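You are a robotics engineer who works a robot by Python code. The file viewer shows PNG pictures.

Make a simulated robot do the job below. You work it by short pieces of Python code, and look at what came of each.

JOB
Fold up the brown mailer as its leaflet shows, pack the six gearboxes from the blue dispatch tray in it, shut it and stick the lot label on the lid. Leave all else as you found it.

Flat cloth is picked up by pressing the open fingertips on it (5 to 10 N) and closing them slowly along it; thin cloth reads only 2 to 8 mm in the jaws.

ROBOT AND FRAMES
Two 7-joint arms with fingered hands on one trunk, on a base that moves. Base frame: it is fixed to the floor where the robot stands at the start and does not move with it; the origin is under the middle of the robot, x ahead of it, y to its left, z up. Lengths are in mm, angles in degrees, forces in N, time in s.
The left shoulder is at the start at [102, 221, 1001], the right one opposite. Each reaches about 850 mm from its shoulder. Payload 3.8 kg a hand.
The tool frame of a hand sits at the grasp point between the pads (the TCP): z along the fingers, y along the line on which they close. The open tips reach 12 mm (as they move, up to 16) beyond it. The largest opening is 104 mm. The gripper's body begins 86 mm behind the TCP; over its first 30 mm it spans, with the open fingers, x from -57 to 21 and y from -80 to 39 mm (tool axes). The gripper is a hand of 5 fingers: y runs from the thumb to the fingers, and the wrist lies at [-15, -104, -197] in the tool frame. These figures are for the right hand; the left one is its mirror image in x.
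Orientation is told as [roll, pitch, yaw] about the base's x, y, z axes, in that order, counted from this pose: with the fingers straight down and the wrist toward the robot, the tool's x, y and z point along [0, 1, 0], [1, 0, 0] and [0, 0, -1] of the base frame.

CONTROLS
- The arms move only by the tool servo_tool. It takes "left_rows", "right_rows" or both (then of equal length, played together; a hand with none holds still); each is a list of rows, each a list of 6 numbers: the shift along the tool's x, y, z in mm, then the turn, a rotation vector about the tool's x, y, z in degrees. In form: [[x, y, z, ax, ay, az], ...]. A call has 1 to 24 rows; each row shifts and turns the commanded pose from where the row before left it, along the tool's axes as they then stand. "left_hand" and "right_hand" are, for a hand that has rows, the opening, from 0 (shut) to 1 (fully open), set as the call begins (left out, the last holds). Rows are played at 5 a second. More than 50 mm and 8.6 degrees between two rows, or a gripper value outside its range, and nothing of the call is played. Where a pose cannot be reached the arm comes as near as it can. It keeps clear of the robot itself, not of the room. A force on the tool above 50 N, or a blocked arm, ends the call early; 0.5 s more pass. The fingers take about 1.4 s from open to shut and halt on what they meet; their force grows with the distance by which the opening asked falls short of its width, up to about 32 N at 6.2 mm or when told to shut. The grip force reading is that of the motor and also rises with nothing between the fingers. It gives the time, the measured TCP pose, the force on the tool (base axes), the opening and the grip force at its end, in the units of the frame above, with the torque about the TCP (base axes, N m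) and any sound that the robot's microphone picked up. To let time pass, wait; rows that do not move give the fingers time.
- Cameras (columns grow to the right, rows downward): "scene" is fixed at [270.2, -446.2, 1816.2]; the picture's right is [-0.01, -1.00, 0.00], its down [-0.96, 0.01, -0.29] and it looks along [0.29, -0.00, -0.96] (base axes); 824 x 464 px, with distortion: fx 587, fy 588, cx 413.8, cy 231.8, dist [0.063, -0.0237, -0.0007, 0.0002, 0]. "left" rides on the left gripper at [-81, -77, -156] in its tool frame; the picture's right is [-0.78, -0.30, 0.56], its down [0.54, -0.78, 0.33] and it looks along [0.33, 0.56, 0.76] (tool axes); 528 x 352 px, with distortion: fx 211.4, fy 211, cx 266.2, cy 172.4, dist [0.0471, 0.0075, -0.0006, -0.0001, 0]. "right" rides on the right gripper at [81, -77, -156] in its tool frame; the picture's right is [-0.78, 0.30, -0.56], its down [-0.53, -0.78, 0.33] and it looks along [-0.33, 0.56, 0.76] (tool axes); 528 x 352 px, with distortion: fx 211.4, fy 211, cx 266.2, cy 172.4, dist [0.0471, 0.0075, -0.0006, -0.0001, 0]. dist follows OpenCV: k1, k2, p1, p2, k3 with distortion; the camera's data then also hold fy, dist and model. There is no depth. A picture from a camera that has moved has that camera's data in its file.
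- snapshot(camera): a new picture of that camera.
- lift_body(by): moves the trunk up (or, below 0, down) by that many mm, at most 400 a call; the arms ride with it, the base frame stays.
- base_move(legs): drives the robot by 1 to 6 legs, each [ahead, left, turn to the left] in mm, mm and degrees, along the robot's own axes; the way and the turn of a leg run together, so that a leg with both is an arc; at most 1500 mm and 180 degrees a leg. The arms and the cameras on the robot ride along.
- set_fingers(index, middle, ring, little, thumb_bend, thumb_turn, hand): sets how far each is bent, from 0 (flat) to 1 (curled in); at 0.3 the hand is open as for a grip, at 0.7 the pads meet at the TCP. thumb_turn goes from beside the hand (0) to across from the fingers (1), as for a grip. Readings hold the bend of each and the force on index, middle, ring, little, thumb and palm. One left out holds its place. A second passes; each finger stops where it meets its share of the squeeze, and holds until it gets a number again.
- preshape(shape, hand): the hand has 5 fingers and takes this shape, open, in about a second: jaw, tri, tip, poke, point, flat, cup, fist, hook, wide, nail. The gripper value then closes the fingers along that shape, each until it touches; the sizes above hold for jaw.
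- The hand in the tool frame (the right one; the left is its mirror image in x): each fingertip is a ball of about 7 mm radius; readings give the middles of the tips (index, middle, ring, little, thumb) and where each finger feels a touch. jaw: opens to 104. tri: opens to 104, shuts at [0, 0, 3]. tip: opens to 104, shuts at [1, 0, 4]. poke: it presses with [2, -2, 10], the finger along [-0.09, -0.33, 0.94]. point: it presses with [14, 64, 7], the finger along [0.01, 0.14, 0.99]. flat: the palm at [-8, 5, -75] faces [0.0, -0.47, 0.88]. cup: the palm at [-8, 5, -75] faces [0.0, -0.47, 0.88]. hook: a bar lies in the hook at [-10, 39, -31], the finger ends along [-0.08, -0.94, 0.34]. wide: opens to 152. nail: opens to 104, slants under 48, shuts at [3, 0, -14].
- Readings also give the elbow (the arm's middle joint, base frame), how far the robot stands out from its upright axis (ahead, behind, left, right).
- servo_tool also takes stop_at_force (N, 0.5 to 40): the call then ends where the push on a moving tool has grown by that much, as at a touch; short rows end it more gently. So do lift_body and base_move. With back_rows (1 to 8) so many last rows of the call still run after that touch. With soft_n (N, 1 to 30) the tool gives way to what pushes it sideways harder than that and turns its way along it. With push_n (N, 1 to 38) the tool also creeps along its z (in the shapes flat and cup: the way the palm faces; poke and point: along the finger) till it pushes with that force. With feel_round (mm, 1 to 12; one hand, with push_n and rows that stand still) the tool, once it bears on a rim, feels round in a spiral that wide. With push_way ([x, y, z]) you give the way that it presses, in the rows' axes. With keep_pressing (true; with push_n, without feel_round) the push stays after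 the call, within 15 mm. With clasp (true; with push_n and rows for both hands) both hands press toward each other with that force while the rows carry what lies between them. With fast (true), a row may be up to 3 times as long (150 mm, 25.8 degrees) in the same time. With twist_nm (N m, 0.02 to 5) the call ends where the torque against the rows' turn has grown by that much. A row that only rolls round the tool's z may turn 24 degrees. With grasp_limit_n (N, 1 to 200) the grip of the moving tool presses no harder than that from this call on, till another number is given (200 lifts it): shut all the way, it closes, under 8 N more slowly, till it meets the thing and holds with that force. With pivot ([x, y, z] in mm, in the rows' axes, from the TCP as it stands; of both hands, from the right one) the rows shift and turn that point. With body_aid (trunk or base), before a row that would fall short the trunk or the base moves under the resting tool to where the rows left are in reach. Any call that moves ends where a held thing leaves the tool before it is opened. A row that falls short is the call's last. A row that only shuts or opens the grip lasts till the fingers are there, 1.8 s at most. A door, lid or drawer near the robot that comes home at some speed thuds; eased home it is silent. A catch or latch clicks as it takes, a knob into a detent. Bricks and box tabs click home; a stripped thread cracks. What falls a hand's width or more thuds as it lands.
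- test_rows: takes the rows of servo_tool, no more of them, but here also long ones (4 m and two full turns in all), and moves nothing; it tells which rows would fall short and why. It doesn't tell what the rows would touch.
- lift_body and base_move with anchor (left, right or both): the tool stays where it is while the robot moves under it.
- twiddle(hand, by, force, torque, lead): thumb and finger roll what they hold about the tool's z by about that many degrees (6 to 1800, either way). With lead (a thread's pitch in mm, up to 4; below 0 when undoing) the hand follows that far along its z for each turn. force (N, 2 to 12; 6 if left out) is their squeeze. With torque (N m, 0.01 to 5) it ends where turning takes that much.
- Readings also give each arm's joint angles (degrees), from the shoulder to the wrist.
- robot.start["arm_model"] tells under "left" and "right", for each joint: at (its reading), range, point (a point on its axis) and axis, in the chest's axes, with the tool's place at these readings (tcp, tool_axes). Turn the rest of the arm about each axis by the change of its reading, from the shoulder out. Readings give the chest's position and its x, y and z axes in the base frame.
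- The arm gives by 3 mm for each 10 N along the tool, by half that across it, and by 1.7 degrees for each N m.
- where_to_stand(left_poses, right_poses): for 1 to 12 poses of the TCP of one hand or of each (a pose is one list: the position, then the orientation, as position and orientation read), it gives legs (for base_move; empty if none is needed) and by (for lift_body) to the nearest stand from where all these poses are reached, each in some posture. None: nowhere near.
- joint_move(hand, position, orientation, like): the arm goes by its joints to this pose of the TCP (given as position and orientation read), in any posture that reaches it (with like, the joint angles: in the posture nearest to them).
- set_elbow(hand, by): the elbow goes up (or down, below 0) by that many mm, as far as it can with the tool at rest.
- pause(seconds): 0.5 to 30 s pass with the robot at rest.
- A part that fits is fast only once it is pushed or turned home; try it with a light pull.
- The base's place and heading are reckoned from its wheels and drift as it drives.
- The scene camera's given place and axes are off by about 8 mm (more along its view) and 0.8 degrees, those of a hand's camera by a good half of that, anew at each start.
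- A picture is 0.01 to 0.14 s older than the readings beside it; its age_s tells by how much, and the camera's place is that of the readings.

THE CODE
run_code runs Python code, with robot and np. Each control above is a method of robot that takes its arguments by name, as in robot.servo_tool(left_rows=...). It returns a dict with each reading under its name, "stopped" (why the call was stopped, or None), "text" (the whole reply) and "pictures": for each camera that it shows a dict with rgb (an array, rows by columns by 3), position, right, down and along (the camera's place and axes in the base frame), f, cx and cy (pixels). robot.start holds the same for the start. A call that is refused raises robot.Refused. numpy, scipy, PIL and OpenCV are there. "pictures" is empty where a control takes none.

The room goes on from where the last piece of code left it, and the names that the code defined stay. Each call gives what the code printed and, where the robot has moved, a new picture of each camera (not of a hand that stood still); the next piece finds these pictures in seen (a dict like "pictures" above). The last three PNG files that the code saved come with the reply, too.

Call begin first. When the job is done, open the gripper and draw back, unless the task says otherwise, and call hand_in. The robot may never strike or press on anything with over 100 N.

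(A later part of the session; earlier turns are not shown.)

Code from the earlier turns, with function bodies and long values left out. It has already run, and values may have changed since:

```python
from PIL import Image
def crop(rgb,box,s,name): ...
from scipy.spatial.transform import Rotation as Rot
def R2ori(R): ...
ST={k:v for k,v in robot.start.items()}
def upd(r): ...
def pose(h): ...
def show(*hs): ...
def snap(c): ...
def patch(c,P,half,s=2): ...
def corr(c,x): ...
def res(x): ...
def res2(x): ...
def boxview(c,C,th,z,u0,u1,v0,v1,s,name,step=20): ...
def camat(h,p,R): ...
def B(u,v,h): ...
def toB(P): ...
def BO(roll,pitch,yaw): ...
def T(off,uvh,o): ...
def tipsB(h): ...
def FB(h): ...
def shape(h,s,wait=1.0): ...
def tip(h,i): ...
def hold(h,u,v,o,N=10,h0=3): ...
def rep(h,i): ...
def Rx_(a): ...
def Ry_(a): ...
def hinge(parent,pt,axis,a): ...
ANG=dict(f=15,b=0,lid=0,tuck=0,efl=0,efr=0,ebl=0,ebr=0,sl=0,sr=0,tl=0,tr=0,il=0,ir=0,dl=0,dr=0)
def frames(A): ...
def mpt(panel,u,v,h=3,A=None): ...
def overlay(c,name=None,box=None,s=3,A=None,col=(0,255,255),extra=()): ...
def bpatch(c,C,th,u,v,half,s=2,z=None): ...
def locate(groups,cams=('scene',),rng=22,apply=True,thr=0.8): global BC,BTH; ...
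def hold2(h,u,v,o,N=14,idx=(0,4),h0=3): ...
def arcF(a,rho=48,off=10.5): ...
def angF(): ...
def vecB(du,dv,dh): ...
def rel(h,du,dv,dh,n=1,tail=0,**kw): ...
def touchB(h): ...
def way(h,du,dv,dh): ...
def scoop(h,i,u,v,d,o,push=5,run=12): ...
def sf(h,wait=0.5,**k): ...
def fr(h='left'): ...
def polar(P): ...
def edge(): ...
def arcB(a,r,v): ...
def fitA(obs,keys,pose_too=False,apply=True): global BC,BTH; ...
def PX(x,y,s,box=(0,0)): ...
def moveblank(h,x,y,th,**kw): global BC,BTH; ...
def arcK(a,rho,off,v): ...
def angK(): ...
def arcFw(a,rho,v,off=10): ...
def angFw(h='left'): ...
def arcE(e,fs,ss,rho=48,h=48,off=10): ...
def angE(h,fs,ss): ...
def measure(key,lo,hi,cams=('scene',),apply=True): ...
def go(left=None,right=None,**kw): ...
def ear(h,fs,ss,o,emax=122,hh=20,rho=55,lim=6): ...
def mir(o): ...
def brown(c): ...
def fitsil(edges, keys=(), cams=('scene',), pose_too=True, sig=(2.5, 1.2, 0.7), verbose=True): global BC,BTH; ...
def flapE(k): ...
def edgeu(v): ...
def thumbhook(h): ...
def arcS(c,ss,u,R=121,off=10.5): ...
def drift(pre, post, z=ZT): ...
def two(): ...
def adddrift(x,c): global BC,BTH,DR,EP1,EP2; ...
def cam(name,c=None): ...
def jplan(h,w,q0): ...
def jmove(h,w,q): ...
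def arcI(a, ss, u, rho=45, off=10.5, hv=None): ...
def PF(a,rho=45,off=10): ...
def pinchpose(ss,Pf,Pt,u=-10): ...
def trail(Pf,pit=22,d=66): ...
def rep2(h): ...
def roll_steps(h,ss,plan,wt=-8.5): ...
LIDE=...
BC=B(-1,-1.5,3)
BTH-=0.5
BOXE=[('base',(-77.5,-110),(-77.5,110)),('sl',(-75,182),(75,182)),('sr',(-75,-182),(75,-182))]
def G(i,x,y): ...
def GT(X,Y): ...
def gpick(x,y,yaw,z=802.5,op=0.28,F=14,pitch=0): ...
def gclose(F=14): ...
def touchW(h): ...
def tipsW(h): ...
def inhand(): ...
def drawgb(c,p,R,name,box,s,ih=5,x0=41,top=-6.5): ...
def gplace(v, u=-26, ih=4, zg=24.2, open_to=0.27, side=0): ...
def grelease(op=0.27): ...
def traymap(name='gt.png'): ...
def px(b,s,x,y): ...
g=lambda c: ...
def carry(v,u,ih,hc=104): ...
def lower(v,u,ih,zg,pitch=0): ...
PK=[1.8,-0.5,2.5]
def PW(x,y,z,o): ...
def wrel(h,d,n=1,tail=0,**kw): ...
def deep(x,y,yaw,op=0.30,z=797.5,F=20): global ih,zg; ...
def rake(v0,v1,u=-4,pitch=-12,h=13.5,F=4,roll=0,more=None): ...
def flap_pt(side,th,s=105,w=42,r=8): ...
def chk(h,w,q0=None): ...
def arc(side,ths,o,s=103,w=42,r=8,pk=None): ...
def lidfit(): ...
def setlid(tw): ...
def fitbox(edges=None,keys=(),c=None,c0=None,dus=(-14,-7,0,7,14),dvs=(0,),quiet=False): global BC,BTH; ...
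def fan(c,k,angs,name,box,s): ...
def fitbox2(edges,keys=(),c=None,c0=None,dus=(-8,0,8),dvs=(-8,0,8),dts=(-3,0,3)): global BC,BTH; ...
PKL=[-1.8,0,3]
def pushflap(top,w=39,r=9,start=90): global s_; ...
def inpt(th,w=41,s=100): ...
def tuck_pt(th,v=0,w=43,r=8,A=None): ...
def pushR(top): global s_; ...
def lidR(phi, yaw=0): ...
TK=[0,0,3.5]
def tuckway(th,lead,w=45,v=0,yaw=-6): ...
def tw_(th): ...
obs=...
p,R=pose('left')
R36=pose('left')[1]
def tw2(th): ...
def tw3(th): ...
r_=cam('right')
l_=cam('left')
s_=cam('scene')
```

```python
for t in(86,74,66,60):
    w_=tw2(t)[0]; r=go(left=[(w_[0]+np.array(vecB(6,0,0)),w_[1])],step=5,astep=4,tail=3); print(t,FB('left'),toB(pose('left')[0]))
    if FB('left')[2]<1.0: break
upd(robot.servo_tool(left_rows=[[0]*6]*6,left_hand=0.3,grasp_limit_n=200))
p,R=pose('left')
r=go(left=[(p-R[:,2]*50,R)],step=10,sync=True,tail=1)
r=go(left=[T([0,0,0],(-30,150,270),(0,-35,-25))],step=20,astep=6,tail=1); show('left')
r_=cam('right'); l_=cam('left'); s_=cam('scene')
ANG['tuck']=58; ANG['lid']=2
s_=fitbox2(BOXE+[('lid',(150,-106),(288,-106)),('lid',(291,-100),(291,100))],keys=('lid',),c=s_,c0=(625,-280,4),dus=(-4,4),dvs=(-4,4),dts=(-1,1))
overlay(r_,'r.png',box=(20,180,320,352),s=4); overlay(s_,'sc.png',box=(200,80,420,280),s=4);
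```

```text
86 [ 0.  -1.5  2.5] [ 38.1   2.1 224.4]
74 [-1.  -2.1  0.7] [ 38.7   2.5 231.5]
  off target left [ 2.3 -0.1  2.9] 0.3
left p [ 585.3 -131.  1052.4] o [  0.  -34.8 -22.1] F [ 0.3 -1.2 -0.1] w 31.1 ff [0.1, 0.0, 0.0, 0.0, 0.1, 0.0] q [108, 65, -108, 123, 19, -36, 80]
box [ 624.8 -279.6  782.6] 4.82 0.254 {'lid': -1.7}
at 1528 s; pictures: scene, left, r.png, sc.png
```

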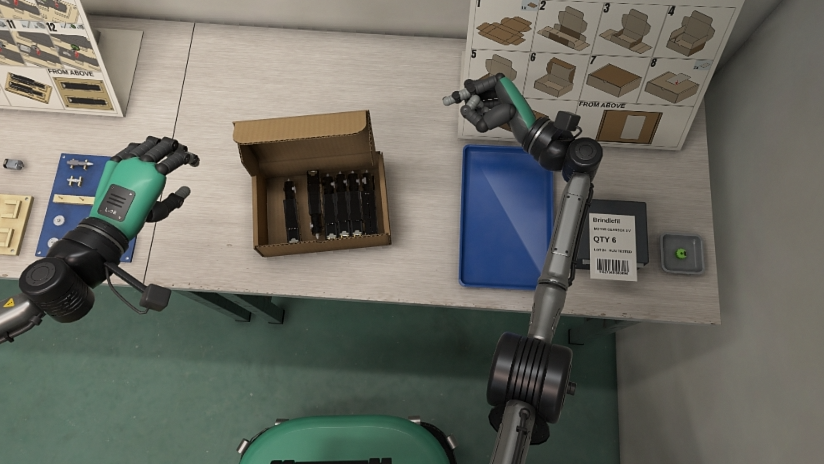

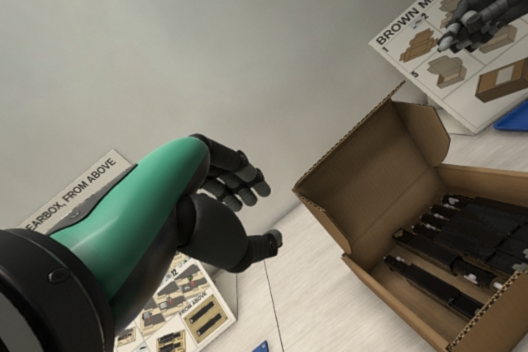

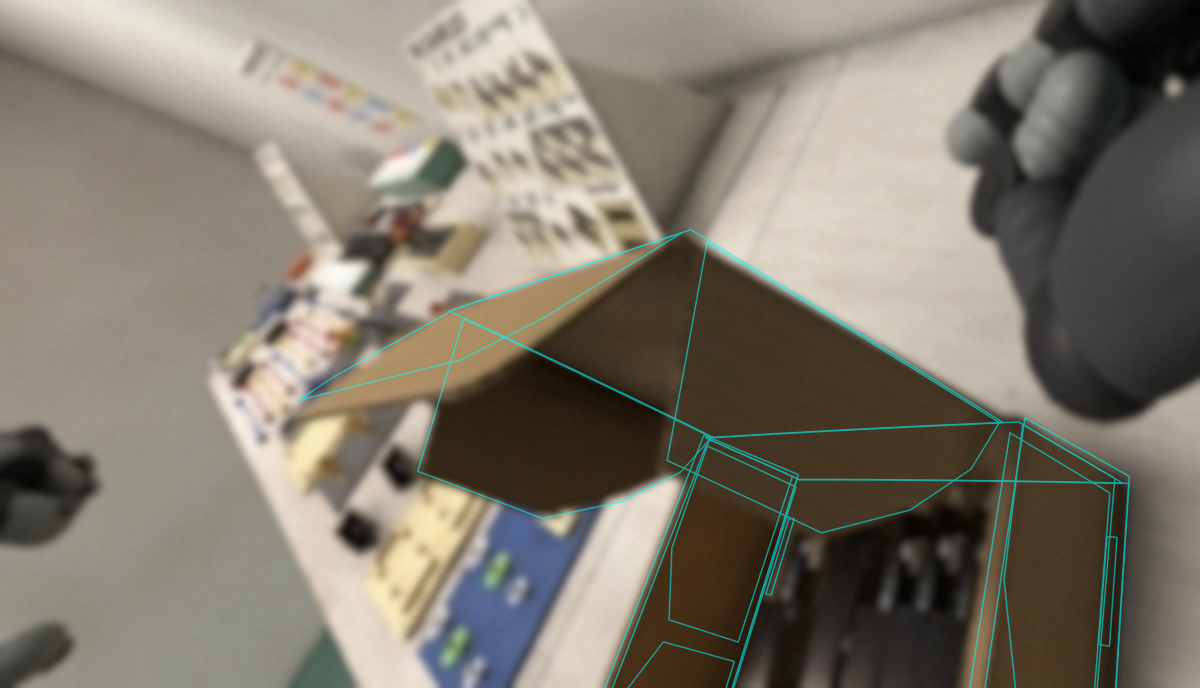

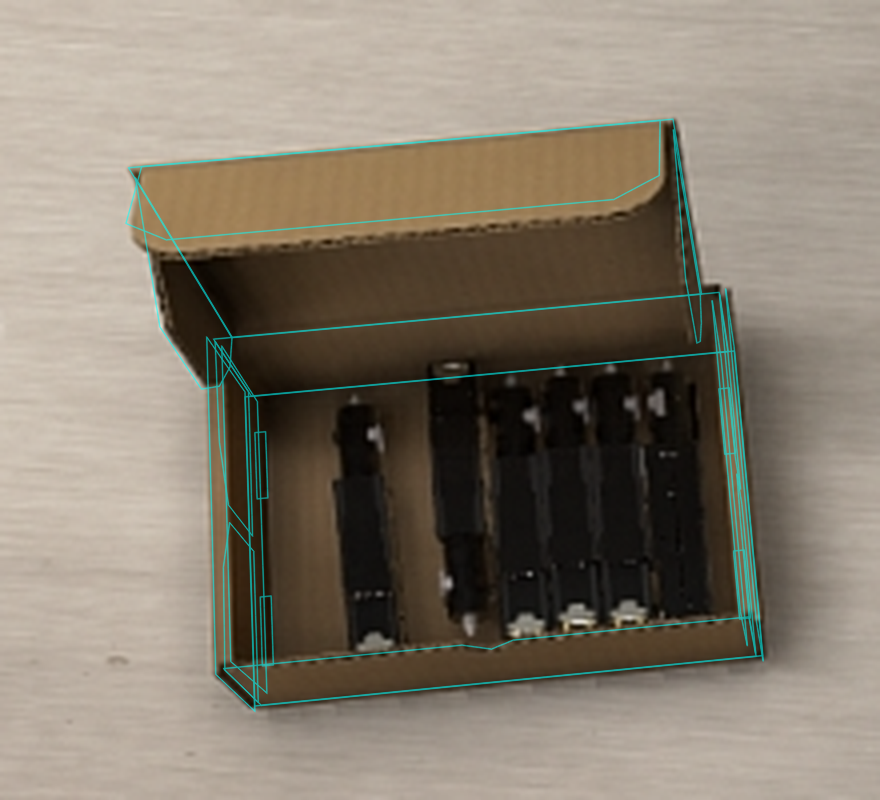

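```python
ANG['tuck']=64; ANG['lid']=-1
shape('left','poke',0.5)
r=go(left=[T(PKL,(20,215,200),(0,-5,-55)),T(PKL,(60,220,130),(0,0,-75))],step=20,astep=6,tail=1); show('left')
r=go(right=[T(PK,(60,-250,260),(40,0,10)),T([0,0,0],(40,-200,310),(0,0,8))],step=22,astep=6,tail=1); show('right')
shape('right','jaw',0.5)
sf('right',index=.53,middle=.53,ring=.53,little=.53,thumb_bend=.28,thumb_turn=1.0); print(ST['right_fingertips'],ST['right_bend'])
FO=np.mean([tip('right',0),tip('right',1)],0); print(FO)
def lid_pt(lid,s=128,v=-3,r=8): return mpt('lid',141.5+s,v,-r,{**ANG,'lid':lid})
r=go(right=[T(FO,lid_pt(-1)+[14,-60,85],(0,3,0)),T(FO,lid_pt(-1)+[14,0,75],(0,3,0))],step=20,astep=5,tail=1); show('right')
r=go(right=[T(FO,lid_pt(-1)+[10,0,0],(0,3,0))],step=6,stop_at_force=2,tail=2); rep2('right')
r_=cam('right'); overlay(r_,'r.png',box=(100,120,400,352),s=3.5)
l_=cam('left'); overlay(l_,'l.png',s=2);
```

```text
left poke [[-2.7, 0.1, 2.4], [9.1, -3.4, -46.9], [24.4, -7.7, -55.1], [36.5, -9.3, -62.0], [-5.9, -3.5, -41.6]]
left p [667.5 -55.5 912.6] o [ -0.3   0.1 -70.2] F [0.3 0.4 0. ] w 0.0 ff [0.0, 0.1, 0.1, 0.1, 0.1, 0.0] q [93, 31, -103, 44, 134, -62, -70]
right p [ 681.9 -474.8 1088. ] o [-0.4 -0.2 13. ] F [-0.1  0.1  0.1] w 0.0 ff [0.0, 0.1, 0.0, 0.1, 0.0, 0.1] q [78, 31, -39, 73, 51, -85, 11]
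right jaw [[5.3, 54.8, 4.5], [-11.4, 59.0, 3.5], [-28.0, 60.2, -0.6], [-42.6, 57.0, -19.1], [1.3, -59.7, 1.7]]
[[5.8, 29.2, 4.6], [-11.8, 28.8, 3.8], [-27.4, 30.7, 0.3], [-43.0, 32.2, -12.1], [-0.1, -61.5, 1.1]] [0.53, 0.53, 0.53, 0.53, 0.35, 0.97]
[-3.  29.   4.2]
right p [ 699.7 -272.2 1053.6] o [0.  3.1 5.3] F [-0.2  0.8  0.4] w 75.7 ff [0.0, 0.0, 0.1, 0.0, 0.0, 0.1] q [85, 3, -51, 53, 37, -83, 31]
  idx [101.7   6.  193.1] mid [101.3 -11.6 193.9] th [ 18.2  -0.  199.7] F [ 0.1  0.3 -0.5] ff [0.0, 0.0, 0.0, 0.1, 0.2, 0.0] w 68.7 oF [-0.5 -0.4 -0.8]
at 1547 s; pictures: scene, right, left, r.png, l.png
```

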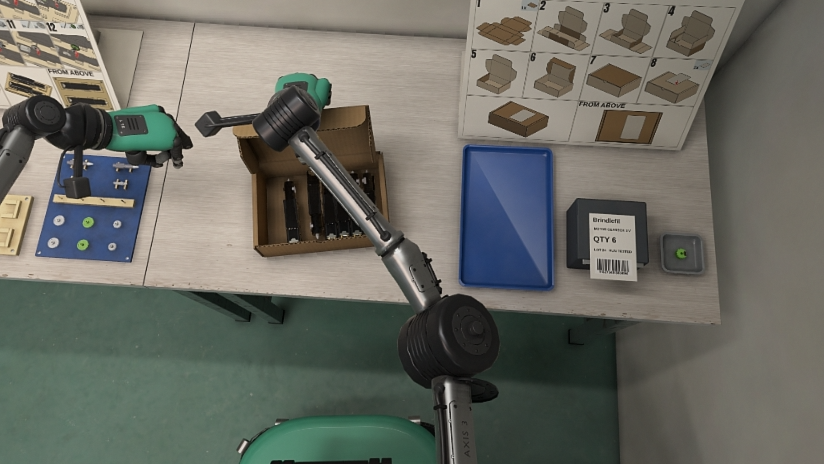

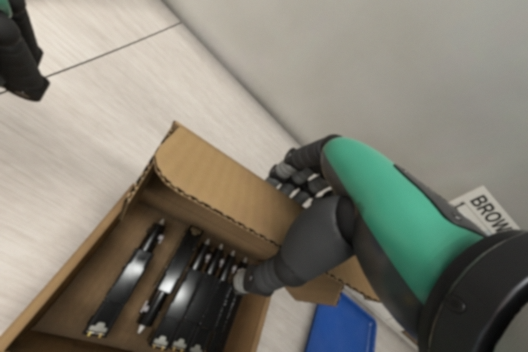

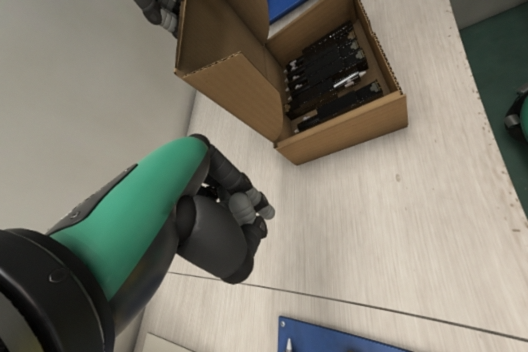

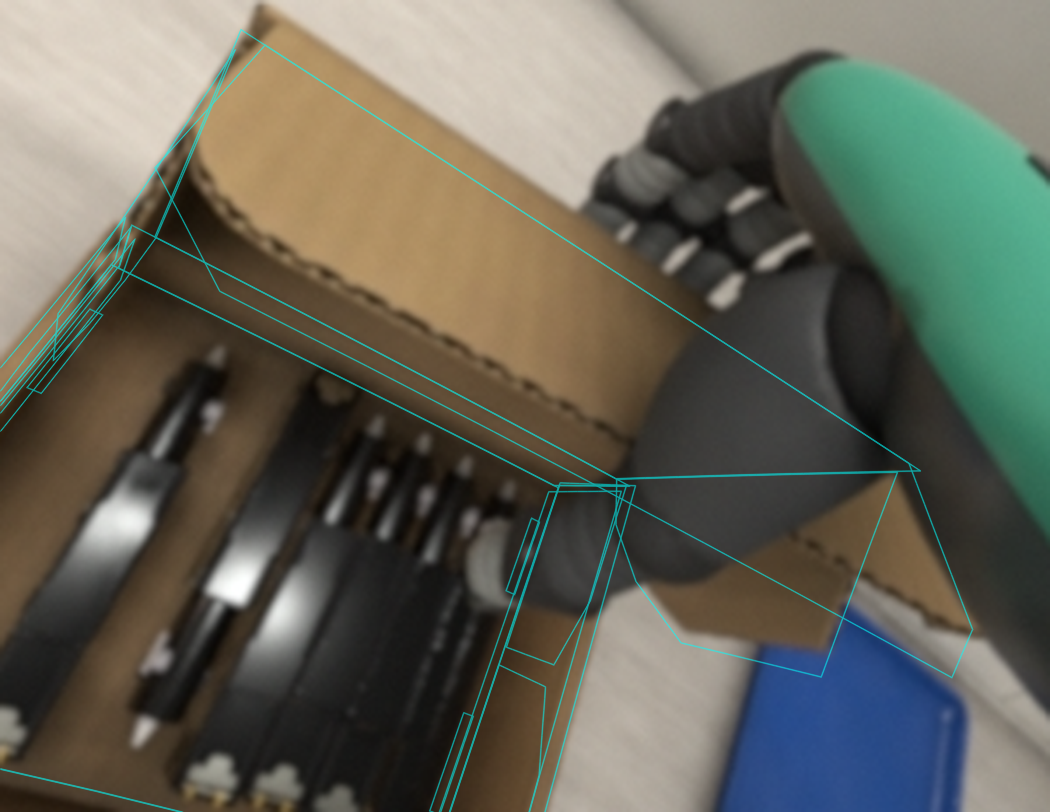

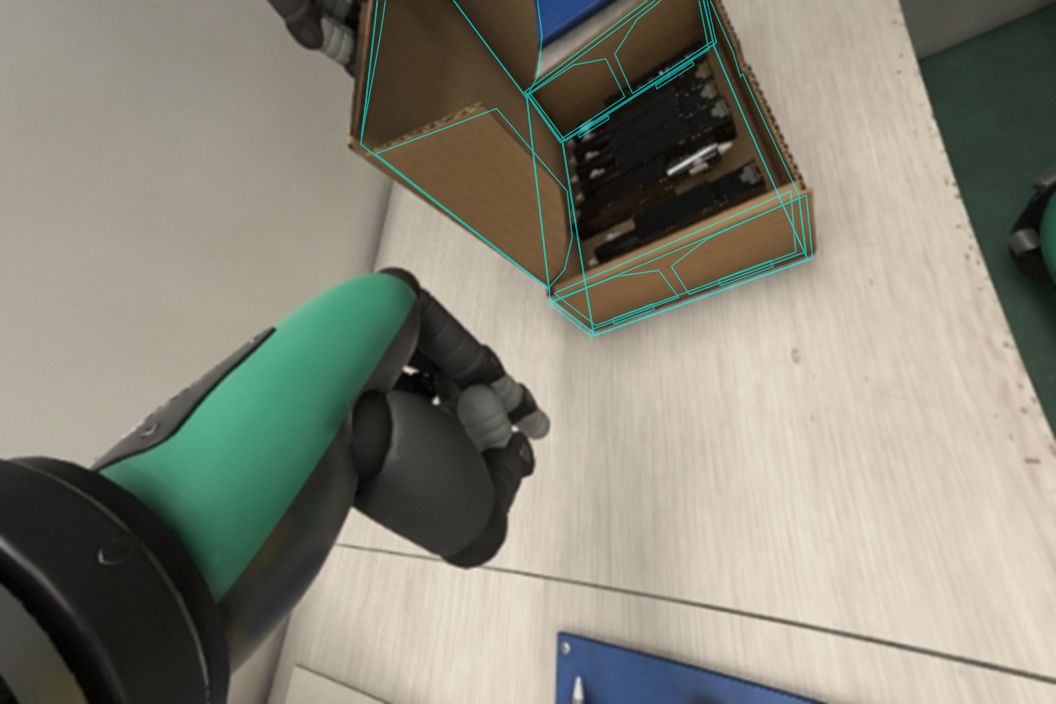

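```python
def lidway(l,s=128): return T(FO,lid_pt(l,s),(0,float(np.interp(l,[0,30,58],[3,-4,-15])),0))
r=go(right=[lidway(l) for l in range(-1,28,2)],step=5,stop_at_force=5,tail=2); rep2('right'); print(touchB('right'))
ANG['lid']=27
l_=cam('left'); overlay(l_,'l.png',box=(170,0,440,190),s=4)
s_=cam('scene'); overlay(s_,'sc.png',box=(200,80,420,280),s=4);
```

```text
off target right [ 0.3 -0.6 -4. ] 0.4
  idx [ 29.6   5.1 182.2] mid [ 30.9 -13.5 182.9] th [-60.    1.  181.3] F [ 0.8 -1.2  1. ] ff [0.4, 0.6, 0.0, 0.0, 0.2, 0.0] w 74.8 oF [-0.3 -0.3  0.3]
[[23.4, 5.2, 180.1], [24.0, -13.4, 179.8], None, None, None]
at 1551 s; pictures: scene, right, l.png, sc.png
```

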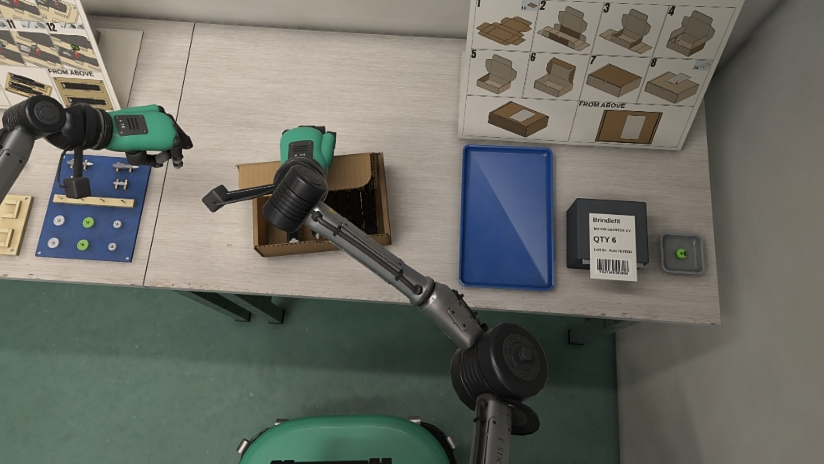

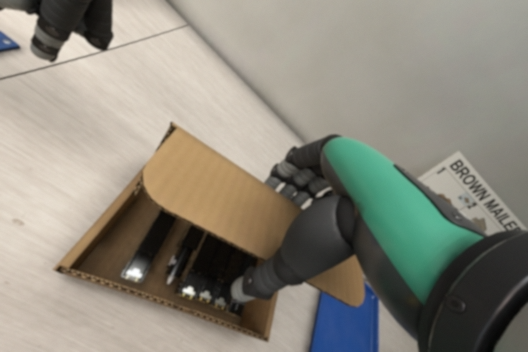

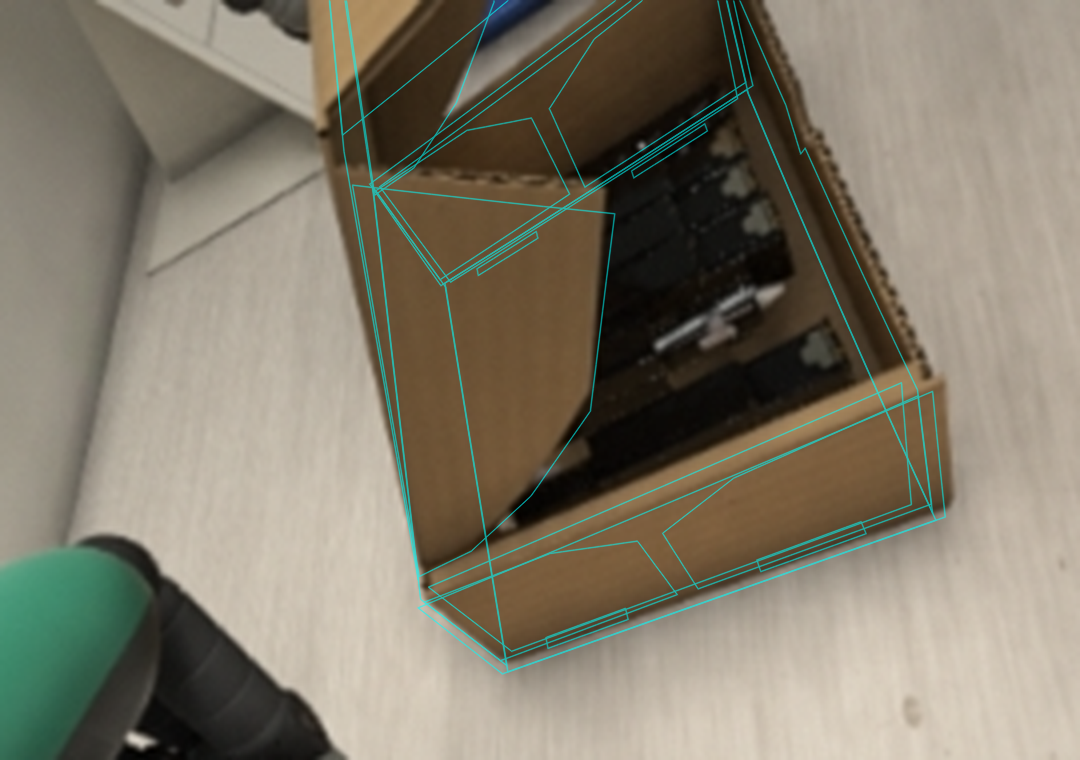

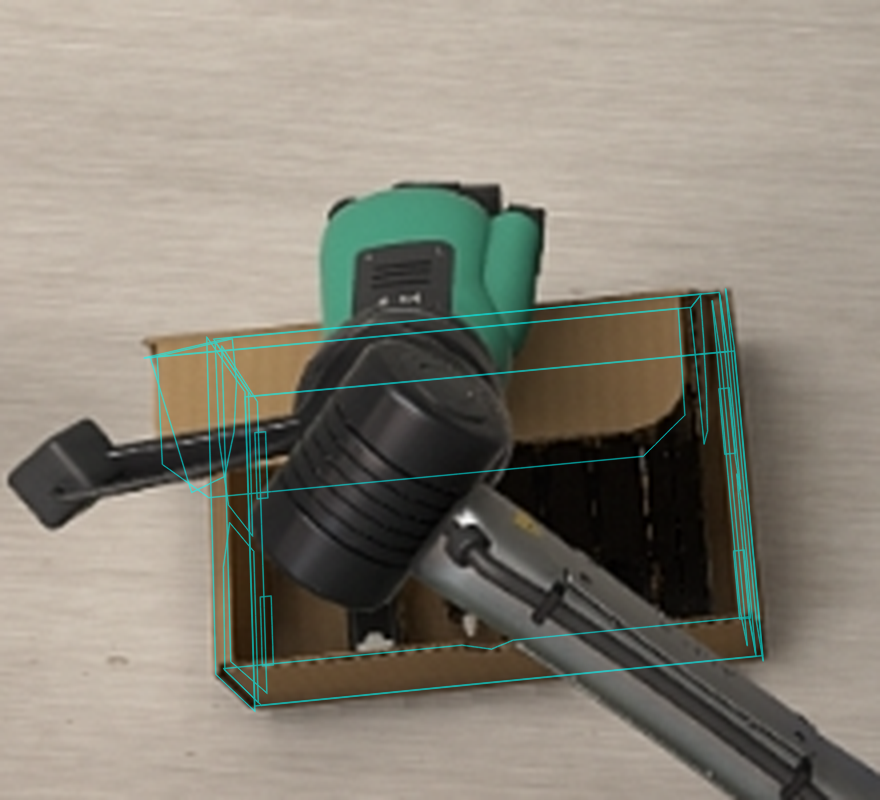

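```python
r=go(right=[lidway(l) for l in range(29,45,2)],step=4,stop_at_force=3.5,tail=2); rep2('right'); print(touchB('right'))
sa=cam('scene')
if not r['stopped']:
    r=go(right=[lidway(l) for l in range(45,60,2)],step=4,stop_at_force=3.5,tail=2); rep2('right'); print(touchB('right'))
ANG['lid']=57; ANG['tuck']=60
l_=cam('left'); overlay(l_,'l.png',box=(170,0,440,190),s=4)
s_=cam('scene'); Image.fromarray(np.hstack([g(sa)[135:275,230:410],g(s_)[135:275,230:410]])).resize((1440,560),Image.LANCZOS).save('sc.png')
```

```text
idx [ -1.    6.3 170.3] mid [ -1.9 -11.5 173.1] th [-91.7  -0.5 160. ] F [1.  0.3 1. ] ff [1.1, 0.1, 0.0, 0.0, 0.1, 0.0] w 76.6 oF [ 0.8 -0.1  0.4]
[[-5.9, 5.8, 167.6], None, None, None, None]
  idx [-26.3   6.2 146.1] mid [-27.1 -11.4 147.2] th [-116.4    1.2  125.9] F [-0.4 -0.4  0.7] ff [0.9, 0.1, 0.0, 0.1, 0.0, 0.1] w 77.7 oF [-1.1  0.8  0.4]
[[-29.0, 6.4, 140.5], None, None, None, None]
at 1559 s; pictures: scene, right, l.png, sc.png
```

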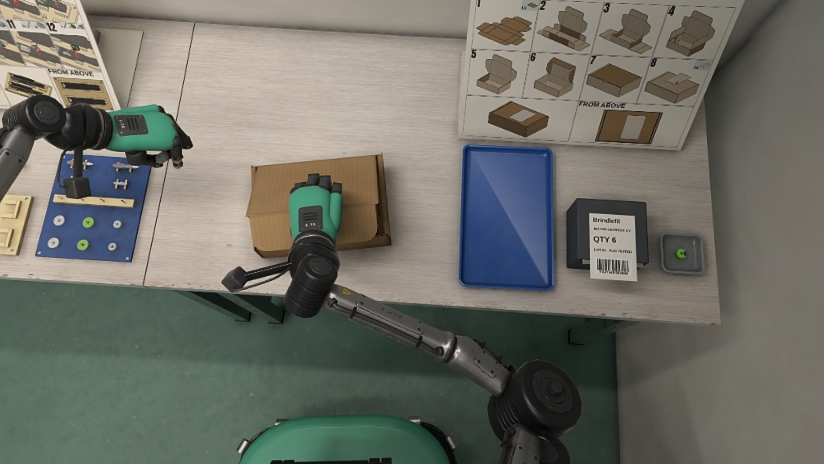

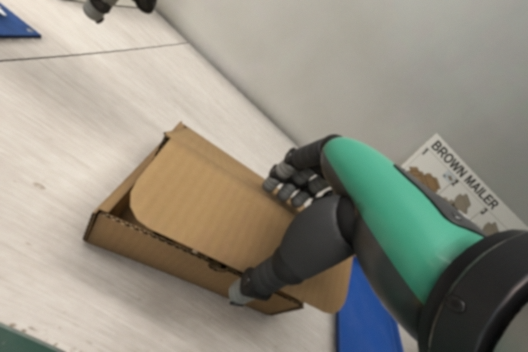

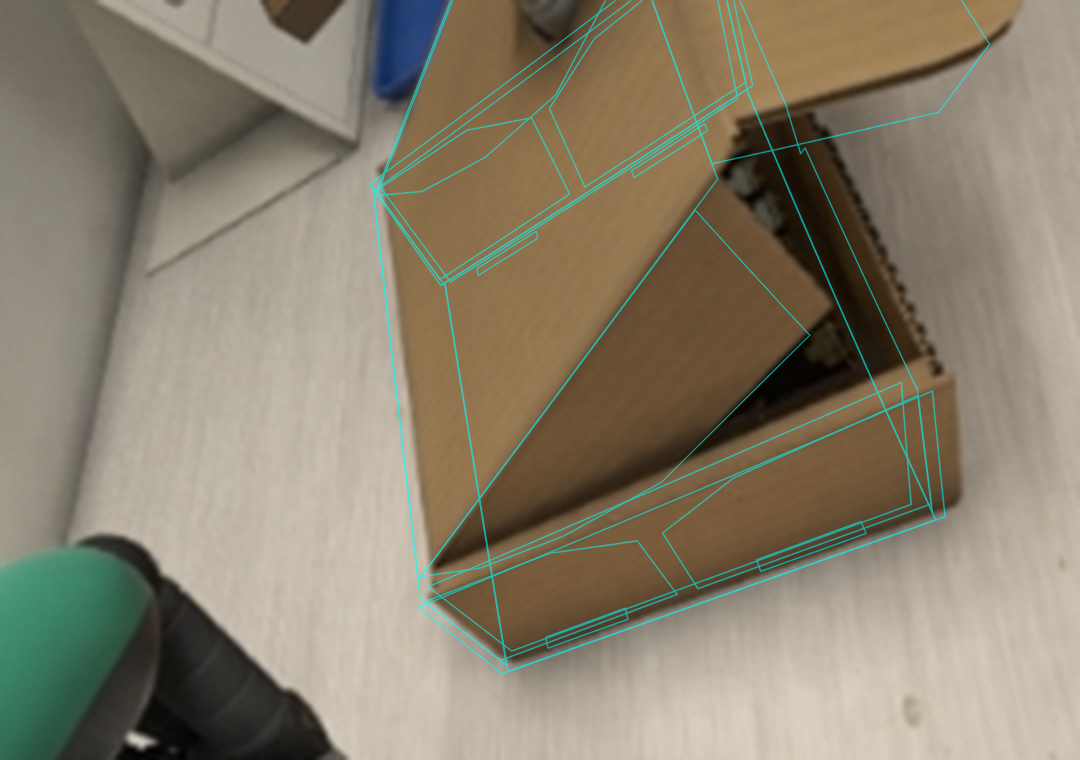

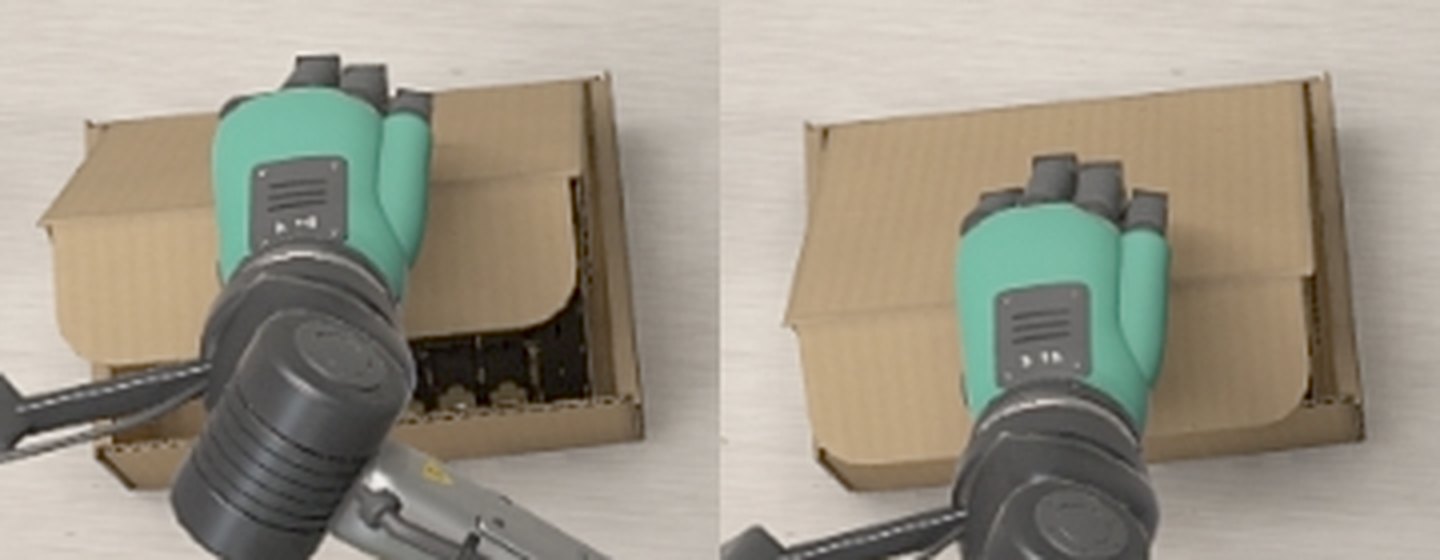

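```python
import inspect
print(ANG, BC, BTH)
for c in ['scene','left','right']:
    r=robot.snapshot(camera=c)
    print(r.keys())
```

```text
{'f': 90, 'b': 89, 'lid': 57, 'tuck': 60, 'efl': 90, 'efr': 90, 'ebl': 90, 'ebr': 90, 'sl': 90, 'sr': 90, 'tl': 90, 'tr': 90, 'il': 90, 'ir': 90, 'dl': 93.5, 'dr': 91} [ 624.8 -279.6  782.6] 4.817211645861031
dict_keys(['stopped', 'text', 'taken', 'pictures'])
dict_keys(['stopped', 'text', 'taken', 'pictures'])
dict_keys(['stopped', 'text', 'taken', 'pictures'])
at 1559 s; pictures: none, as the robot has not moved
```

```python
cs=cam('scene'); cr=cam('right'); cl=cam('left')
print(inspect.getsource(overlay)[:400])
crop(g(cs),(200,80,620,400),2.5,'s.png'); crop(g(cr),(0,0,528,352),2,'r.png'); crop(g(cl),(0,0,528,352),2,'l.png')
show('right'); show('left'); rep2('right'); print(tipsB('left'))
```

```text
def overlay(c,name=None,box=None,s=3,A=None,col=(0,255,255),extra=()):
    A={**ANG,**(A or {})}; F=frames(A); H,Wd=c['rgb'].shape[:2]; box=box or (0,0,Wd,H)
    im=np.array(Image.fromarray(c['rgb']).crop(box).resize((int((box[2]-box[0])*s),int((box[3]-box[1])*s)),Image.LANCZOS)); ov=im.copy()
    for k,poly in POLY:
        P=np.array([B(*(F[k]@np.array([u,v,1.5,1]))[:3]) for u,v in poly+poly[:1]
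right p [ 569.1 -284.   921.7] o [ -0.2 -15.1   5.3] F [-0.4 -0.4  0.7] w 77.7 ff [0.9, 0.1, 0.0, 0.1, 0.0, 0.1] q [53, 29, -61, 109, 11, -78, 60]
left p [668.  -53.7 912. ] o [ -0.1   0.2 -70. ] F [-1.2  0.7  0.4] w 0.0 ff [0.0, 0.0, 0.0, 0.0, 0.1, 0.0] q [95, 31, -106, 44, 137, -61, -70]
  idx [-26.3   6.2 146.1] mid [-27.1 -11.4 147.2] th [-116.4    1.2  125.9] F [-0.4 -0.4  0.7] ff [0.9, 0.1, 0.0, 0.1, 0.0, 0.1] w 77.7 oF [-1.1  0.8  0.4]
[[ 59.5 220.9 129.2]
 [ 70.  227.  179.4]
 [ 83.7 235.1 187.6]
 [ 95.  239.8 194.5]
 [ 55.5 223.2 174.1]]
at 1559 s; pictures: s.png, r.png, l.png
```

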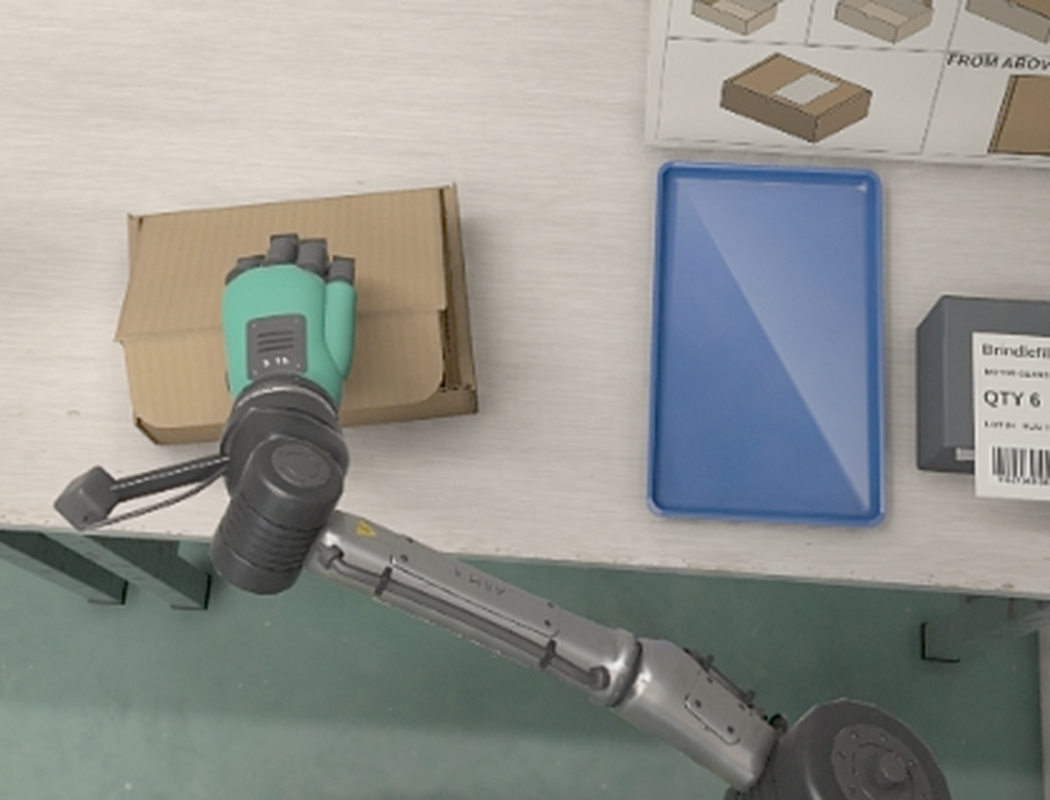

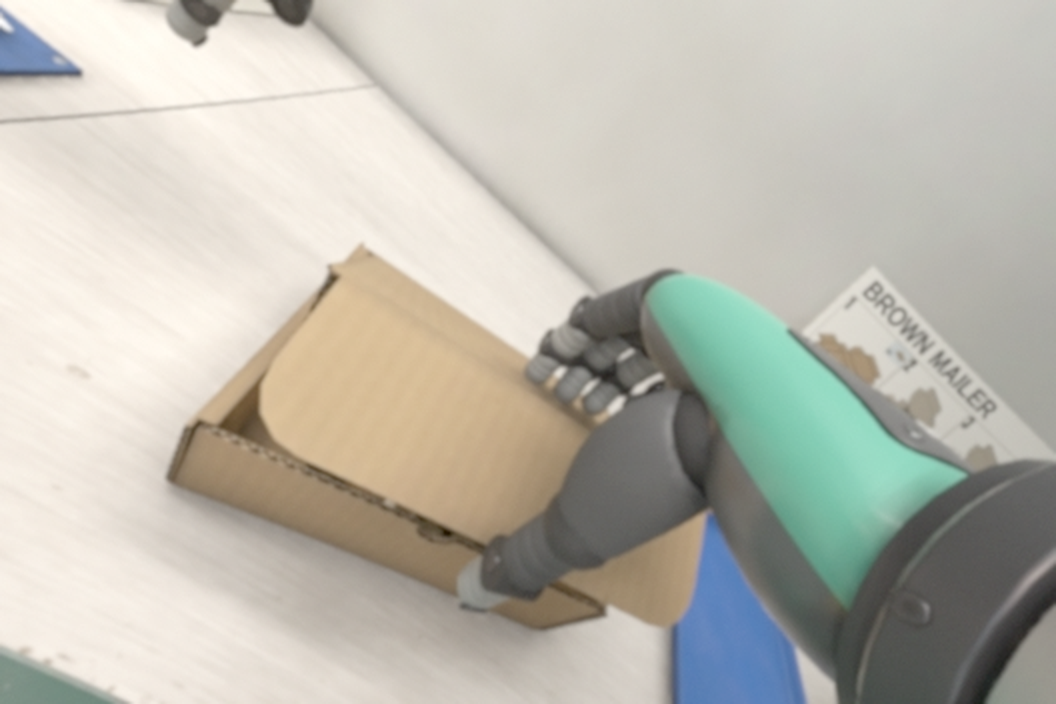

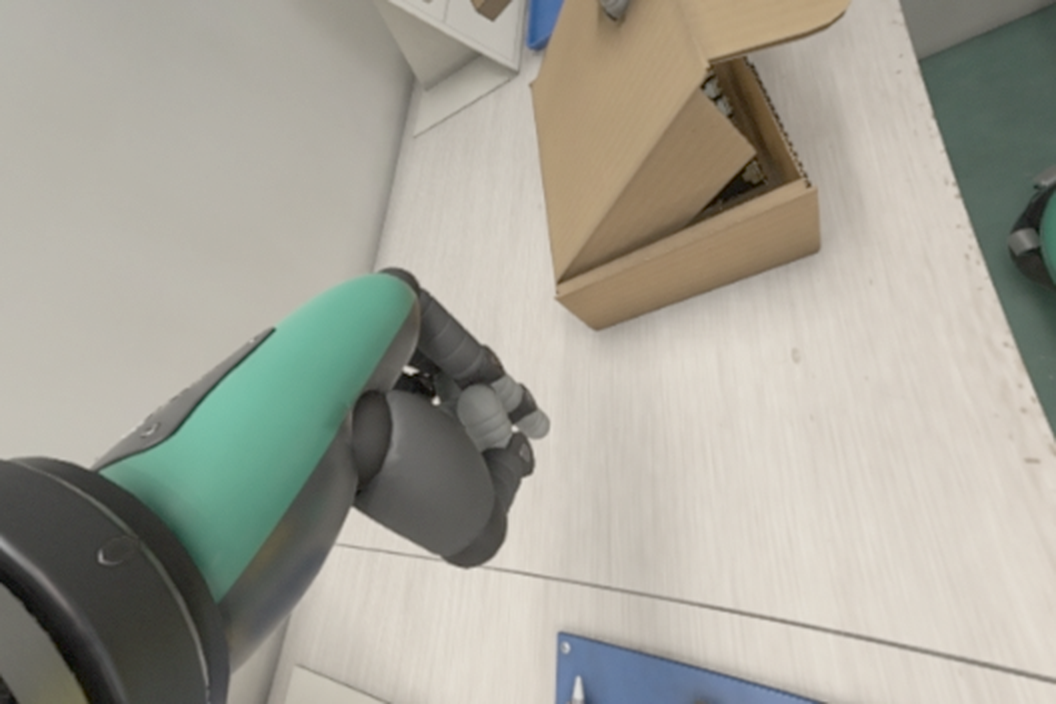

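```python
print(BOXE); print(LIDE)
overlay(cs,'s.png',box=(230,130,420,280),s=5)
overlay(cl,'l.png',box=(230,0,450,190),s=4)
def Rv(a): 
    t=np.radians(BTH); return Rot.from_rotvec(np.radians(a)*np.array([-np.sin(t),np.cos(t),0])).as_matrix()
for yaw in (-80,-90,-100):
  for lean in (0,12):
    R=Rv(lean)@BO(0,0,yaw); w=T(PKL,(86,0,45),R); print(yaw,lean,'cam',toB(w[0]+R@[-81,-77,-156])); chk('left',w)
```

```text
[('base', (-77.5, -110), (-77.5, 110)), ('sl', (-75, 182), (75, 182)), ('sr', (-75, -182), (75, -182))]
[('dl', (265, 160), (284, 105)), ('dl', (207, 160), (265, 160)), ('dr', (265, -160), (284, -105)), ('dr', (207, -160), (265, -160)), ('tuck', (350, -80), (350, 80)), ('tuck', (293, 100), (333, 99)), ('tuck', (293, -100), (333, -99))]
-80 0 cam [ -5.4  62.1 204. ]
left [ 82.  -6. -99.  11. 131. -51. -74.] 21.1 7.9 elbow [ 338.4  -95.4 1110.4]
-80 12 cam [ 29.7  62.1 219.5]
left [ 82.  -5. -98.  11. 132. -55. -68.] 36.2 14.2 elbow [ 339.6  -91.5 1111.8]
-90 0 cam [  6.8  77.  204. ]
left [ 82.  -6. -97.  11. 131. -54. -83.] 27.8 10.7 elbow [ 338.9  -94.3 1111.5]
-90 12 cam [ 41.6  77.  217. ]
left [ 82.  -5. -97.  11. 132. -58. -78.] 42.7 17.1 elbow [ 340.   -90.  1112.3]
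-100 0 cam [ 21.4  89.6 204. ]
left [ 82.  -6. -95.  11. 129. -58. -91.] 34.5 13.5 elbow [ 339.4  -94.2 1113. ]
-100 12 cam [ 55.8  89.6 214. ]
left [ 82.  -5. -93.  11. 130. -62. -86.] 49.3 20.0 elbow [ 340.4  -89.6 1113.2]
at 1559 s; pictures: s.png, l.png
```

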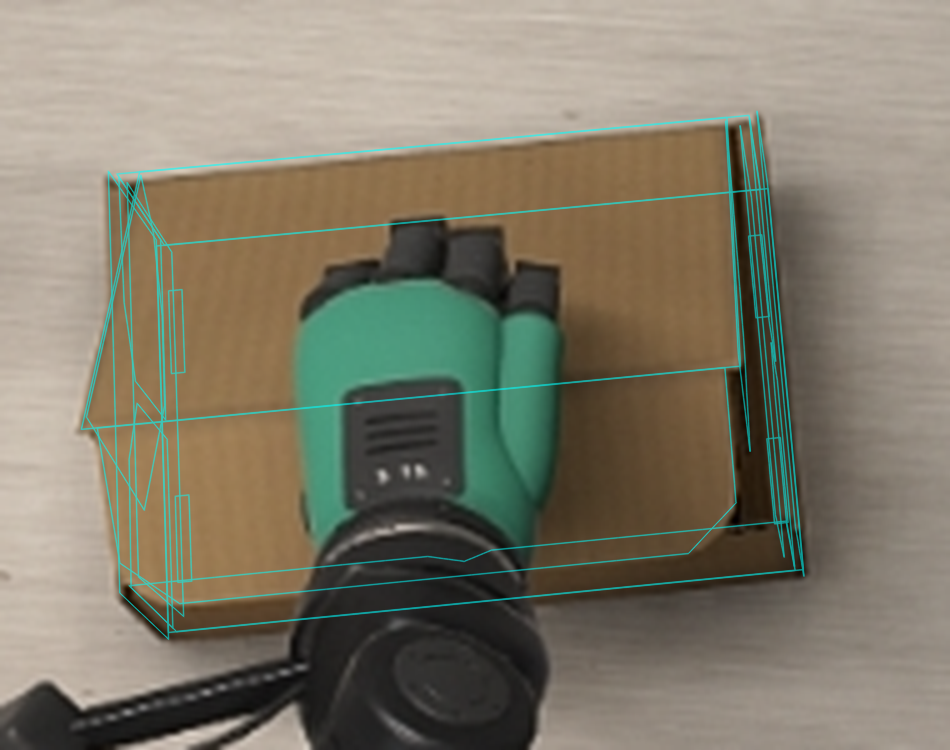

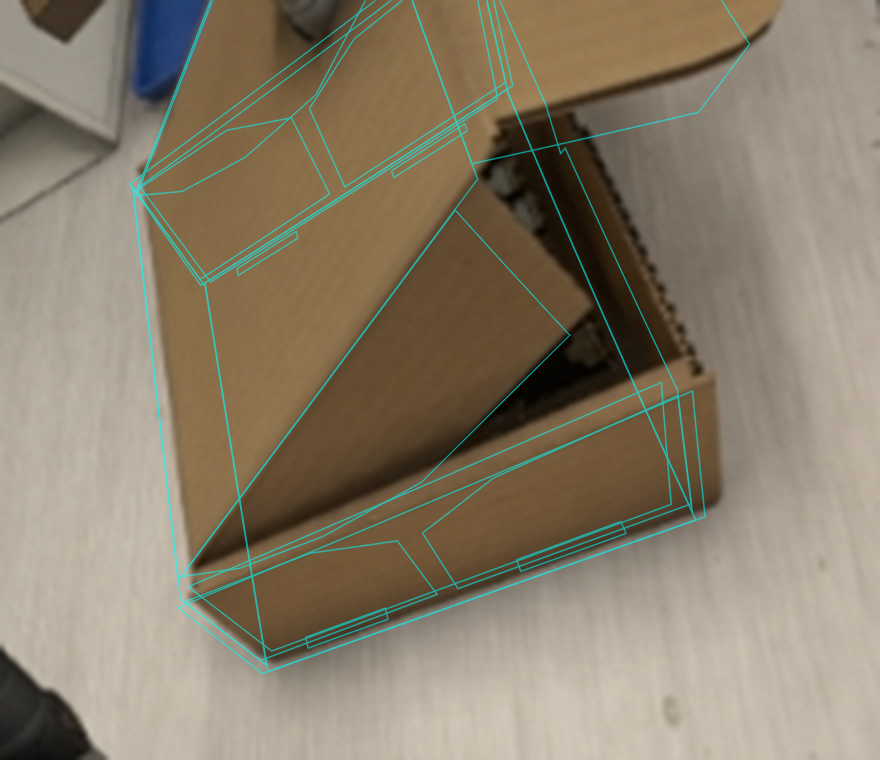

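```python
print([ (j['range']) for j in robot.start['arm_model']['left']['joints']] if 'joints' in robot.start['arm_model']['left'] else robot.start['arm_model']['left'])
print([k for k in ST.keys()])
for yaw in (-70,-85):
  for pit in (-15,-25,-35):
   for lean in (0,):
    R=Rv(lean)@BO(0,pit,yaw); w=T(PKL,(84,0,45),R); print(yaw,pit,lean,'cam',toB(w[0]+R@[-81,-77,-156]),'wrist',toB(w[0]+R@[15,-104,-197])); chk('left',w)
for pit in (-25,-37,-45):
    chk('right',T(FO,lid_pt(66),(0,pit,0)))
```

```text
{'at': [108.76, 0.01, -47.42, 79.86, 40.4, -115.15, 53.21], 'range': [[-66.0, 170.0], [-23.0, 147.0], [-147.0, 147.0], [2.0, 144.0], [-164.0, 164.0], [-115.0, 115.0], [-172.0, 172.0]], 'point': [[39.7, 152.2, 0.2], [39.7, 221.2, 0.2], [122.6, 221.2, 28.4], [309.7, 199.5, 113.1], [333.4, 127.3, 191.3], [322.8, -34.4, 344.6], [368.4, -34.3, 313.8]], 'axis': [[0.0, -1.0, 0.0001], [-0.3219, 0.0001, 0.9468], [-0.9468, -0.0002, -0.3219], [0.2371, -0.6767, -0.697], [0.0475, 0.7247, -0.6874], [-0.4482, -0.5995, -0.6631], [-0.8282, -0.0006, 0.5604]], 'slides': [False, False, False, False, False, False, False], 'tcp': [485.6, -49.3, 191.9], 'tool_axes': [[-0.001, 1.0, -0.0004], [0.946, 0.0011, 0.3242], [0.3242, 0.0, -0.946]]}
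['stopped', 'text', 'time_s', 'left_position', 'left_orientation', 'left_force', 'left_torque', 'left_width', 'left_gripper_force', 'left_shape', 'left_bend', 'left_finger forces', 'left_fingertips', 'left_joint angles', 'left_elbow', 'right_position', 'right_orientation', 'right_force', 'right_torque', 'right_width', 'right_gripper_force', 'right_shape', 'right_bend', 'right_finger forces', 'right_fingertips', 'right_joint angles', 'right_elbow', 'trunk travel left (down, up)', 'robot x, y, heading', 'stands out', 'chest position', 'chest axes', 'pictures', 'arm_model', 'left_mean force', 'right_mean force', "left joints allow a turn about the tool's z of", "right joints allow a turn about the tool's z of", 'left hand out of reach, approached as far as the arm can', 'right hand out of reach, approached as far as the arm can', 'left_touch', 'stopped in row 15 (left hand)', 'stopped in row 13 (left hand)', 'right_touch', 'stopped in row 5 (right hand)', 'right_still pressing with', 'stopped in row 6 (right hand)', 'stopped in row 8 (left hand)', 'stopped in row 5 (left hand)', 'stopped in row 7 (left hand)', 'stopped in row 6 (left hand)', 'left_still pressing with', 'heard', 'stopped in row 9 (right hand)', 'stopped in row 11 (right hand)', 'stopped in row 8 (right hand)', 'stopped in row 10 (right hand)', 'stopped in row 7 (right hand)']
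-70 -15 0 cam [-29.9  81.5 178.7] wrist [ 47.7 148.8 211.3]
left [ 77.  -3. -88.  11. 138. -46. -80.] 6.1 2.2 elbow [ 336.7  -79.  1094.4]
-70 -25 0 cam [-37.3 101.6 156.6] wrist [ 38.6 173.7 182.3]
left [ 73.  -1. -76.  11. 141. -48. -92.] 4.4 1.6 elbow [ 333.4  -67.9 1081. ]
-70 -35 0 cam [-43.2 117.9 131.1] wrist [ 31.4 193.6 149.2]
left [  70.    1.  -71.   11.  152.  -49. -105.] 5.6 2.0 elbow [ 328.2  -59.5 1066.3]
-85 -15 0 cam [ -5.  108.2 178.7] wrist [ 87.5 153.1 211.3]
left [ 78.  -2. -86.  11. 138. -53. -91.] 21.1 8.0 elbow [ 337.9  -75.9 1096.8]
-85 -25 0 cam [ -6.8 129.6 156.6] wrist [ 85.2 179.6 182.3]
left [  75.    0.  -84.   11.  148.  -54. -100.] 21.9 8.3 elbow [ 335.3  -65.3 1085.2]
-85 -35 0 cam [ -8.3 146.8 131.1] wrist [ 83.3 200.6 149.2]
left [  73.    2.  -85.   11.  161.  -56. -108.] 24.6 9.4 elbow [ 331.2  -56.9 1072.8]
right [ 47.  32. -65. 113.  -5. -72.  68.] 0.0 0.0 elbow [ 242.5 -609.   997.9]
right [ 43.  33. -69. 112. -24. -66.  78.] 0.0 0.0 elbow [ 225.4 -615.4  986.9]
right [ 43.  34. -74. 110. -37. -65.  87.] 0.0 0.0 elbow [ 220.9 -617.   984.4]
at 1559 s; pictures: none, as the robot has not moved
```

```python
print(ST['stands out'], ST['robot x, y, heading'], ST['chest position'], ST['chest axes'])
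for d in ([50,0,0],[50,-40,0],[70,-20,0],[0,0,-80],[40,-30,-50]):
    d=np.array(d,float); print(d)
    w=T(PKL,(84,0,45),BO(0,-15,-80)); chk('left',(w[0]-d,w[1]))
    w=T(FO,lid_pt(66),(0,-37,0)); chk('right',(w[0]-d,w[1]))
    w=T(FO,lid_pt(91),(0,-37,0)); chk('right',(w[0]-d,w[1]))
```

```text
[712.0, 364.0, 414.0, 408.0] [21.2, -258.7, -0.4] [20.8, -256.5, 1189.6] [[0.9948, -0.004, -0.1015], [0.004, 1.0, -0.0001], [0.1015, -0.0004, 0.9948]]
[50.  0.  0.]
left [ 79.   9. -96.  32. 144. -48. -81.] 0.0 0.0 elbow [ 340.7  -20.5 1097.6]
right [ 41.  36. -73. 121. -28. -73.  79.] 0.0 0.0 elbow [ 209.3 -628.8  983.9]
right [ 37.  37. -77. 116. -36. -70.  87.] 0.0 0.0 elbow [ 195.4 -628.7  974.2]
[ 50. -40.   0.]
left [ 79.  15. -96.  36. 145. -49. -83.] 0.0 0.0 elbow [ 338.     9.3 1099.1]
right [ 43.  29. -76. 116. -28. -76.  79.] 0.0 0.0 elbow [ 227.9 -594.2  975.7]
right [ 40.  29. -80. 112. -35. -74.  86.] 0.0 0.0 elbow [ 212.7 -594.8  964.8]
[ 70. -20.   0.]
left [ 80.  19. -98.  48. 142. -43. -78.] 0.0 0.0 elbow [ 335.1   30.  1103.1]
right [ 41.  34. -76. 122. -30. -77.  80.] 0.0 0.0 elbow [ 213.2 -615.6  977.5]
right [ 37.  34. -80. 117. -37. -75.  87.] 0.0 0.0 elbow [ 198.5 -616.1  967.7]
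[  0.   0. -80.]
left [ 85.  -2. -90.  11. 140. -59. -81.] 7.3 2.9 elbow [ 346.8  -75.6 1131.8]
right [ 49.  34. -65. 120. -13. -74.  70.] 0.0 0.0 elbow [ 245.5 -617.3 1007.1]
right [ 44.  35. -69. 118. -22. -71.  75.] 0.0 0.0 elbow [ 225.4 -622.6  992.1]
[ 40. -30. -50.]
left [ 84.  15. -97.  39. 144. -50. -77.] 0.0 0.0 elbow [ 344.3   12.  1124.8]
right [ 46.  30. -71. 121. -21. -79.  74.] 0.0 0.0 elbow [ 239.5 -600.9  989.7]
right [ 42.  31. -75. 118. -29. -76.  80.] 0.0 0.0 elbow [ 220.4 -605.2  976.4]
at 1559 s; pictures: none, as the robot has not moved
```

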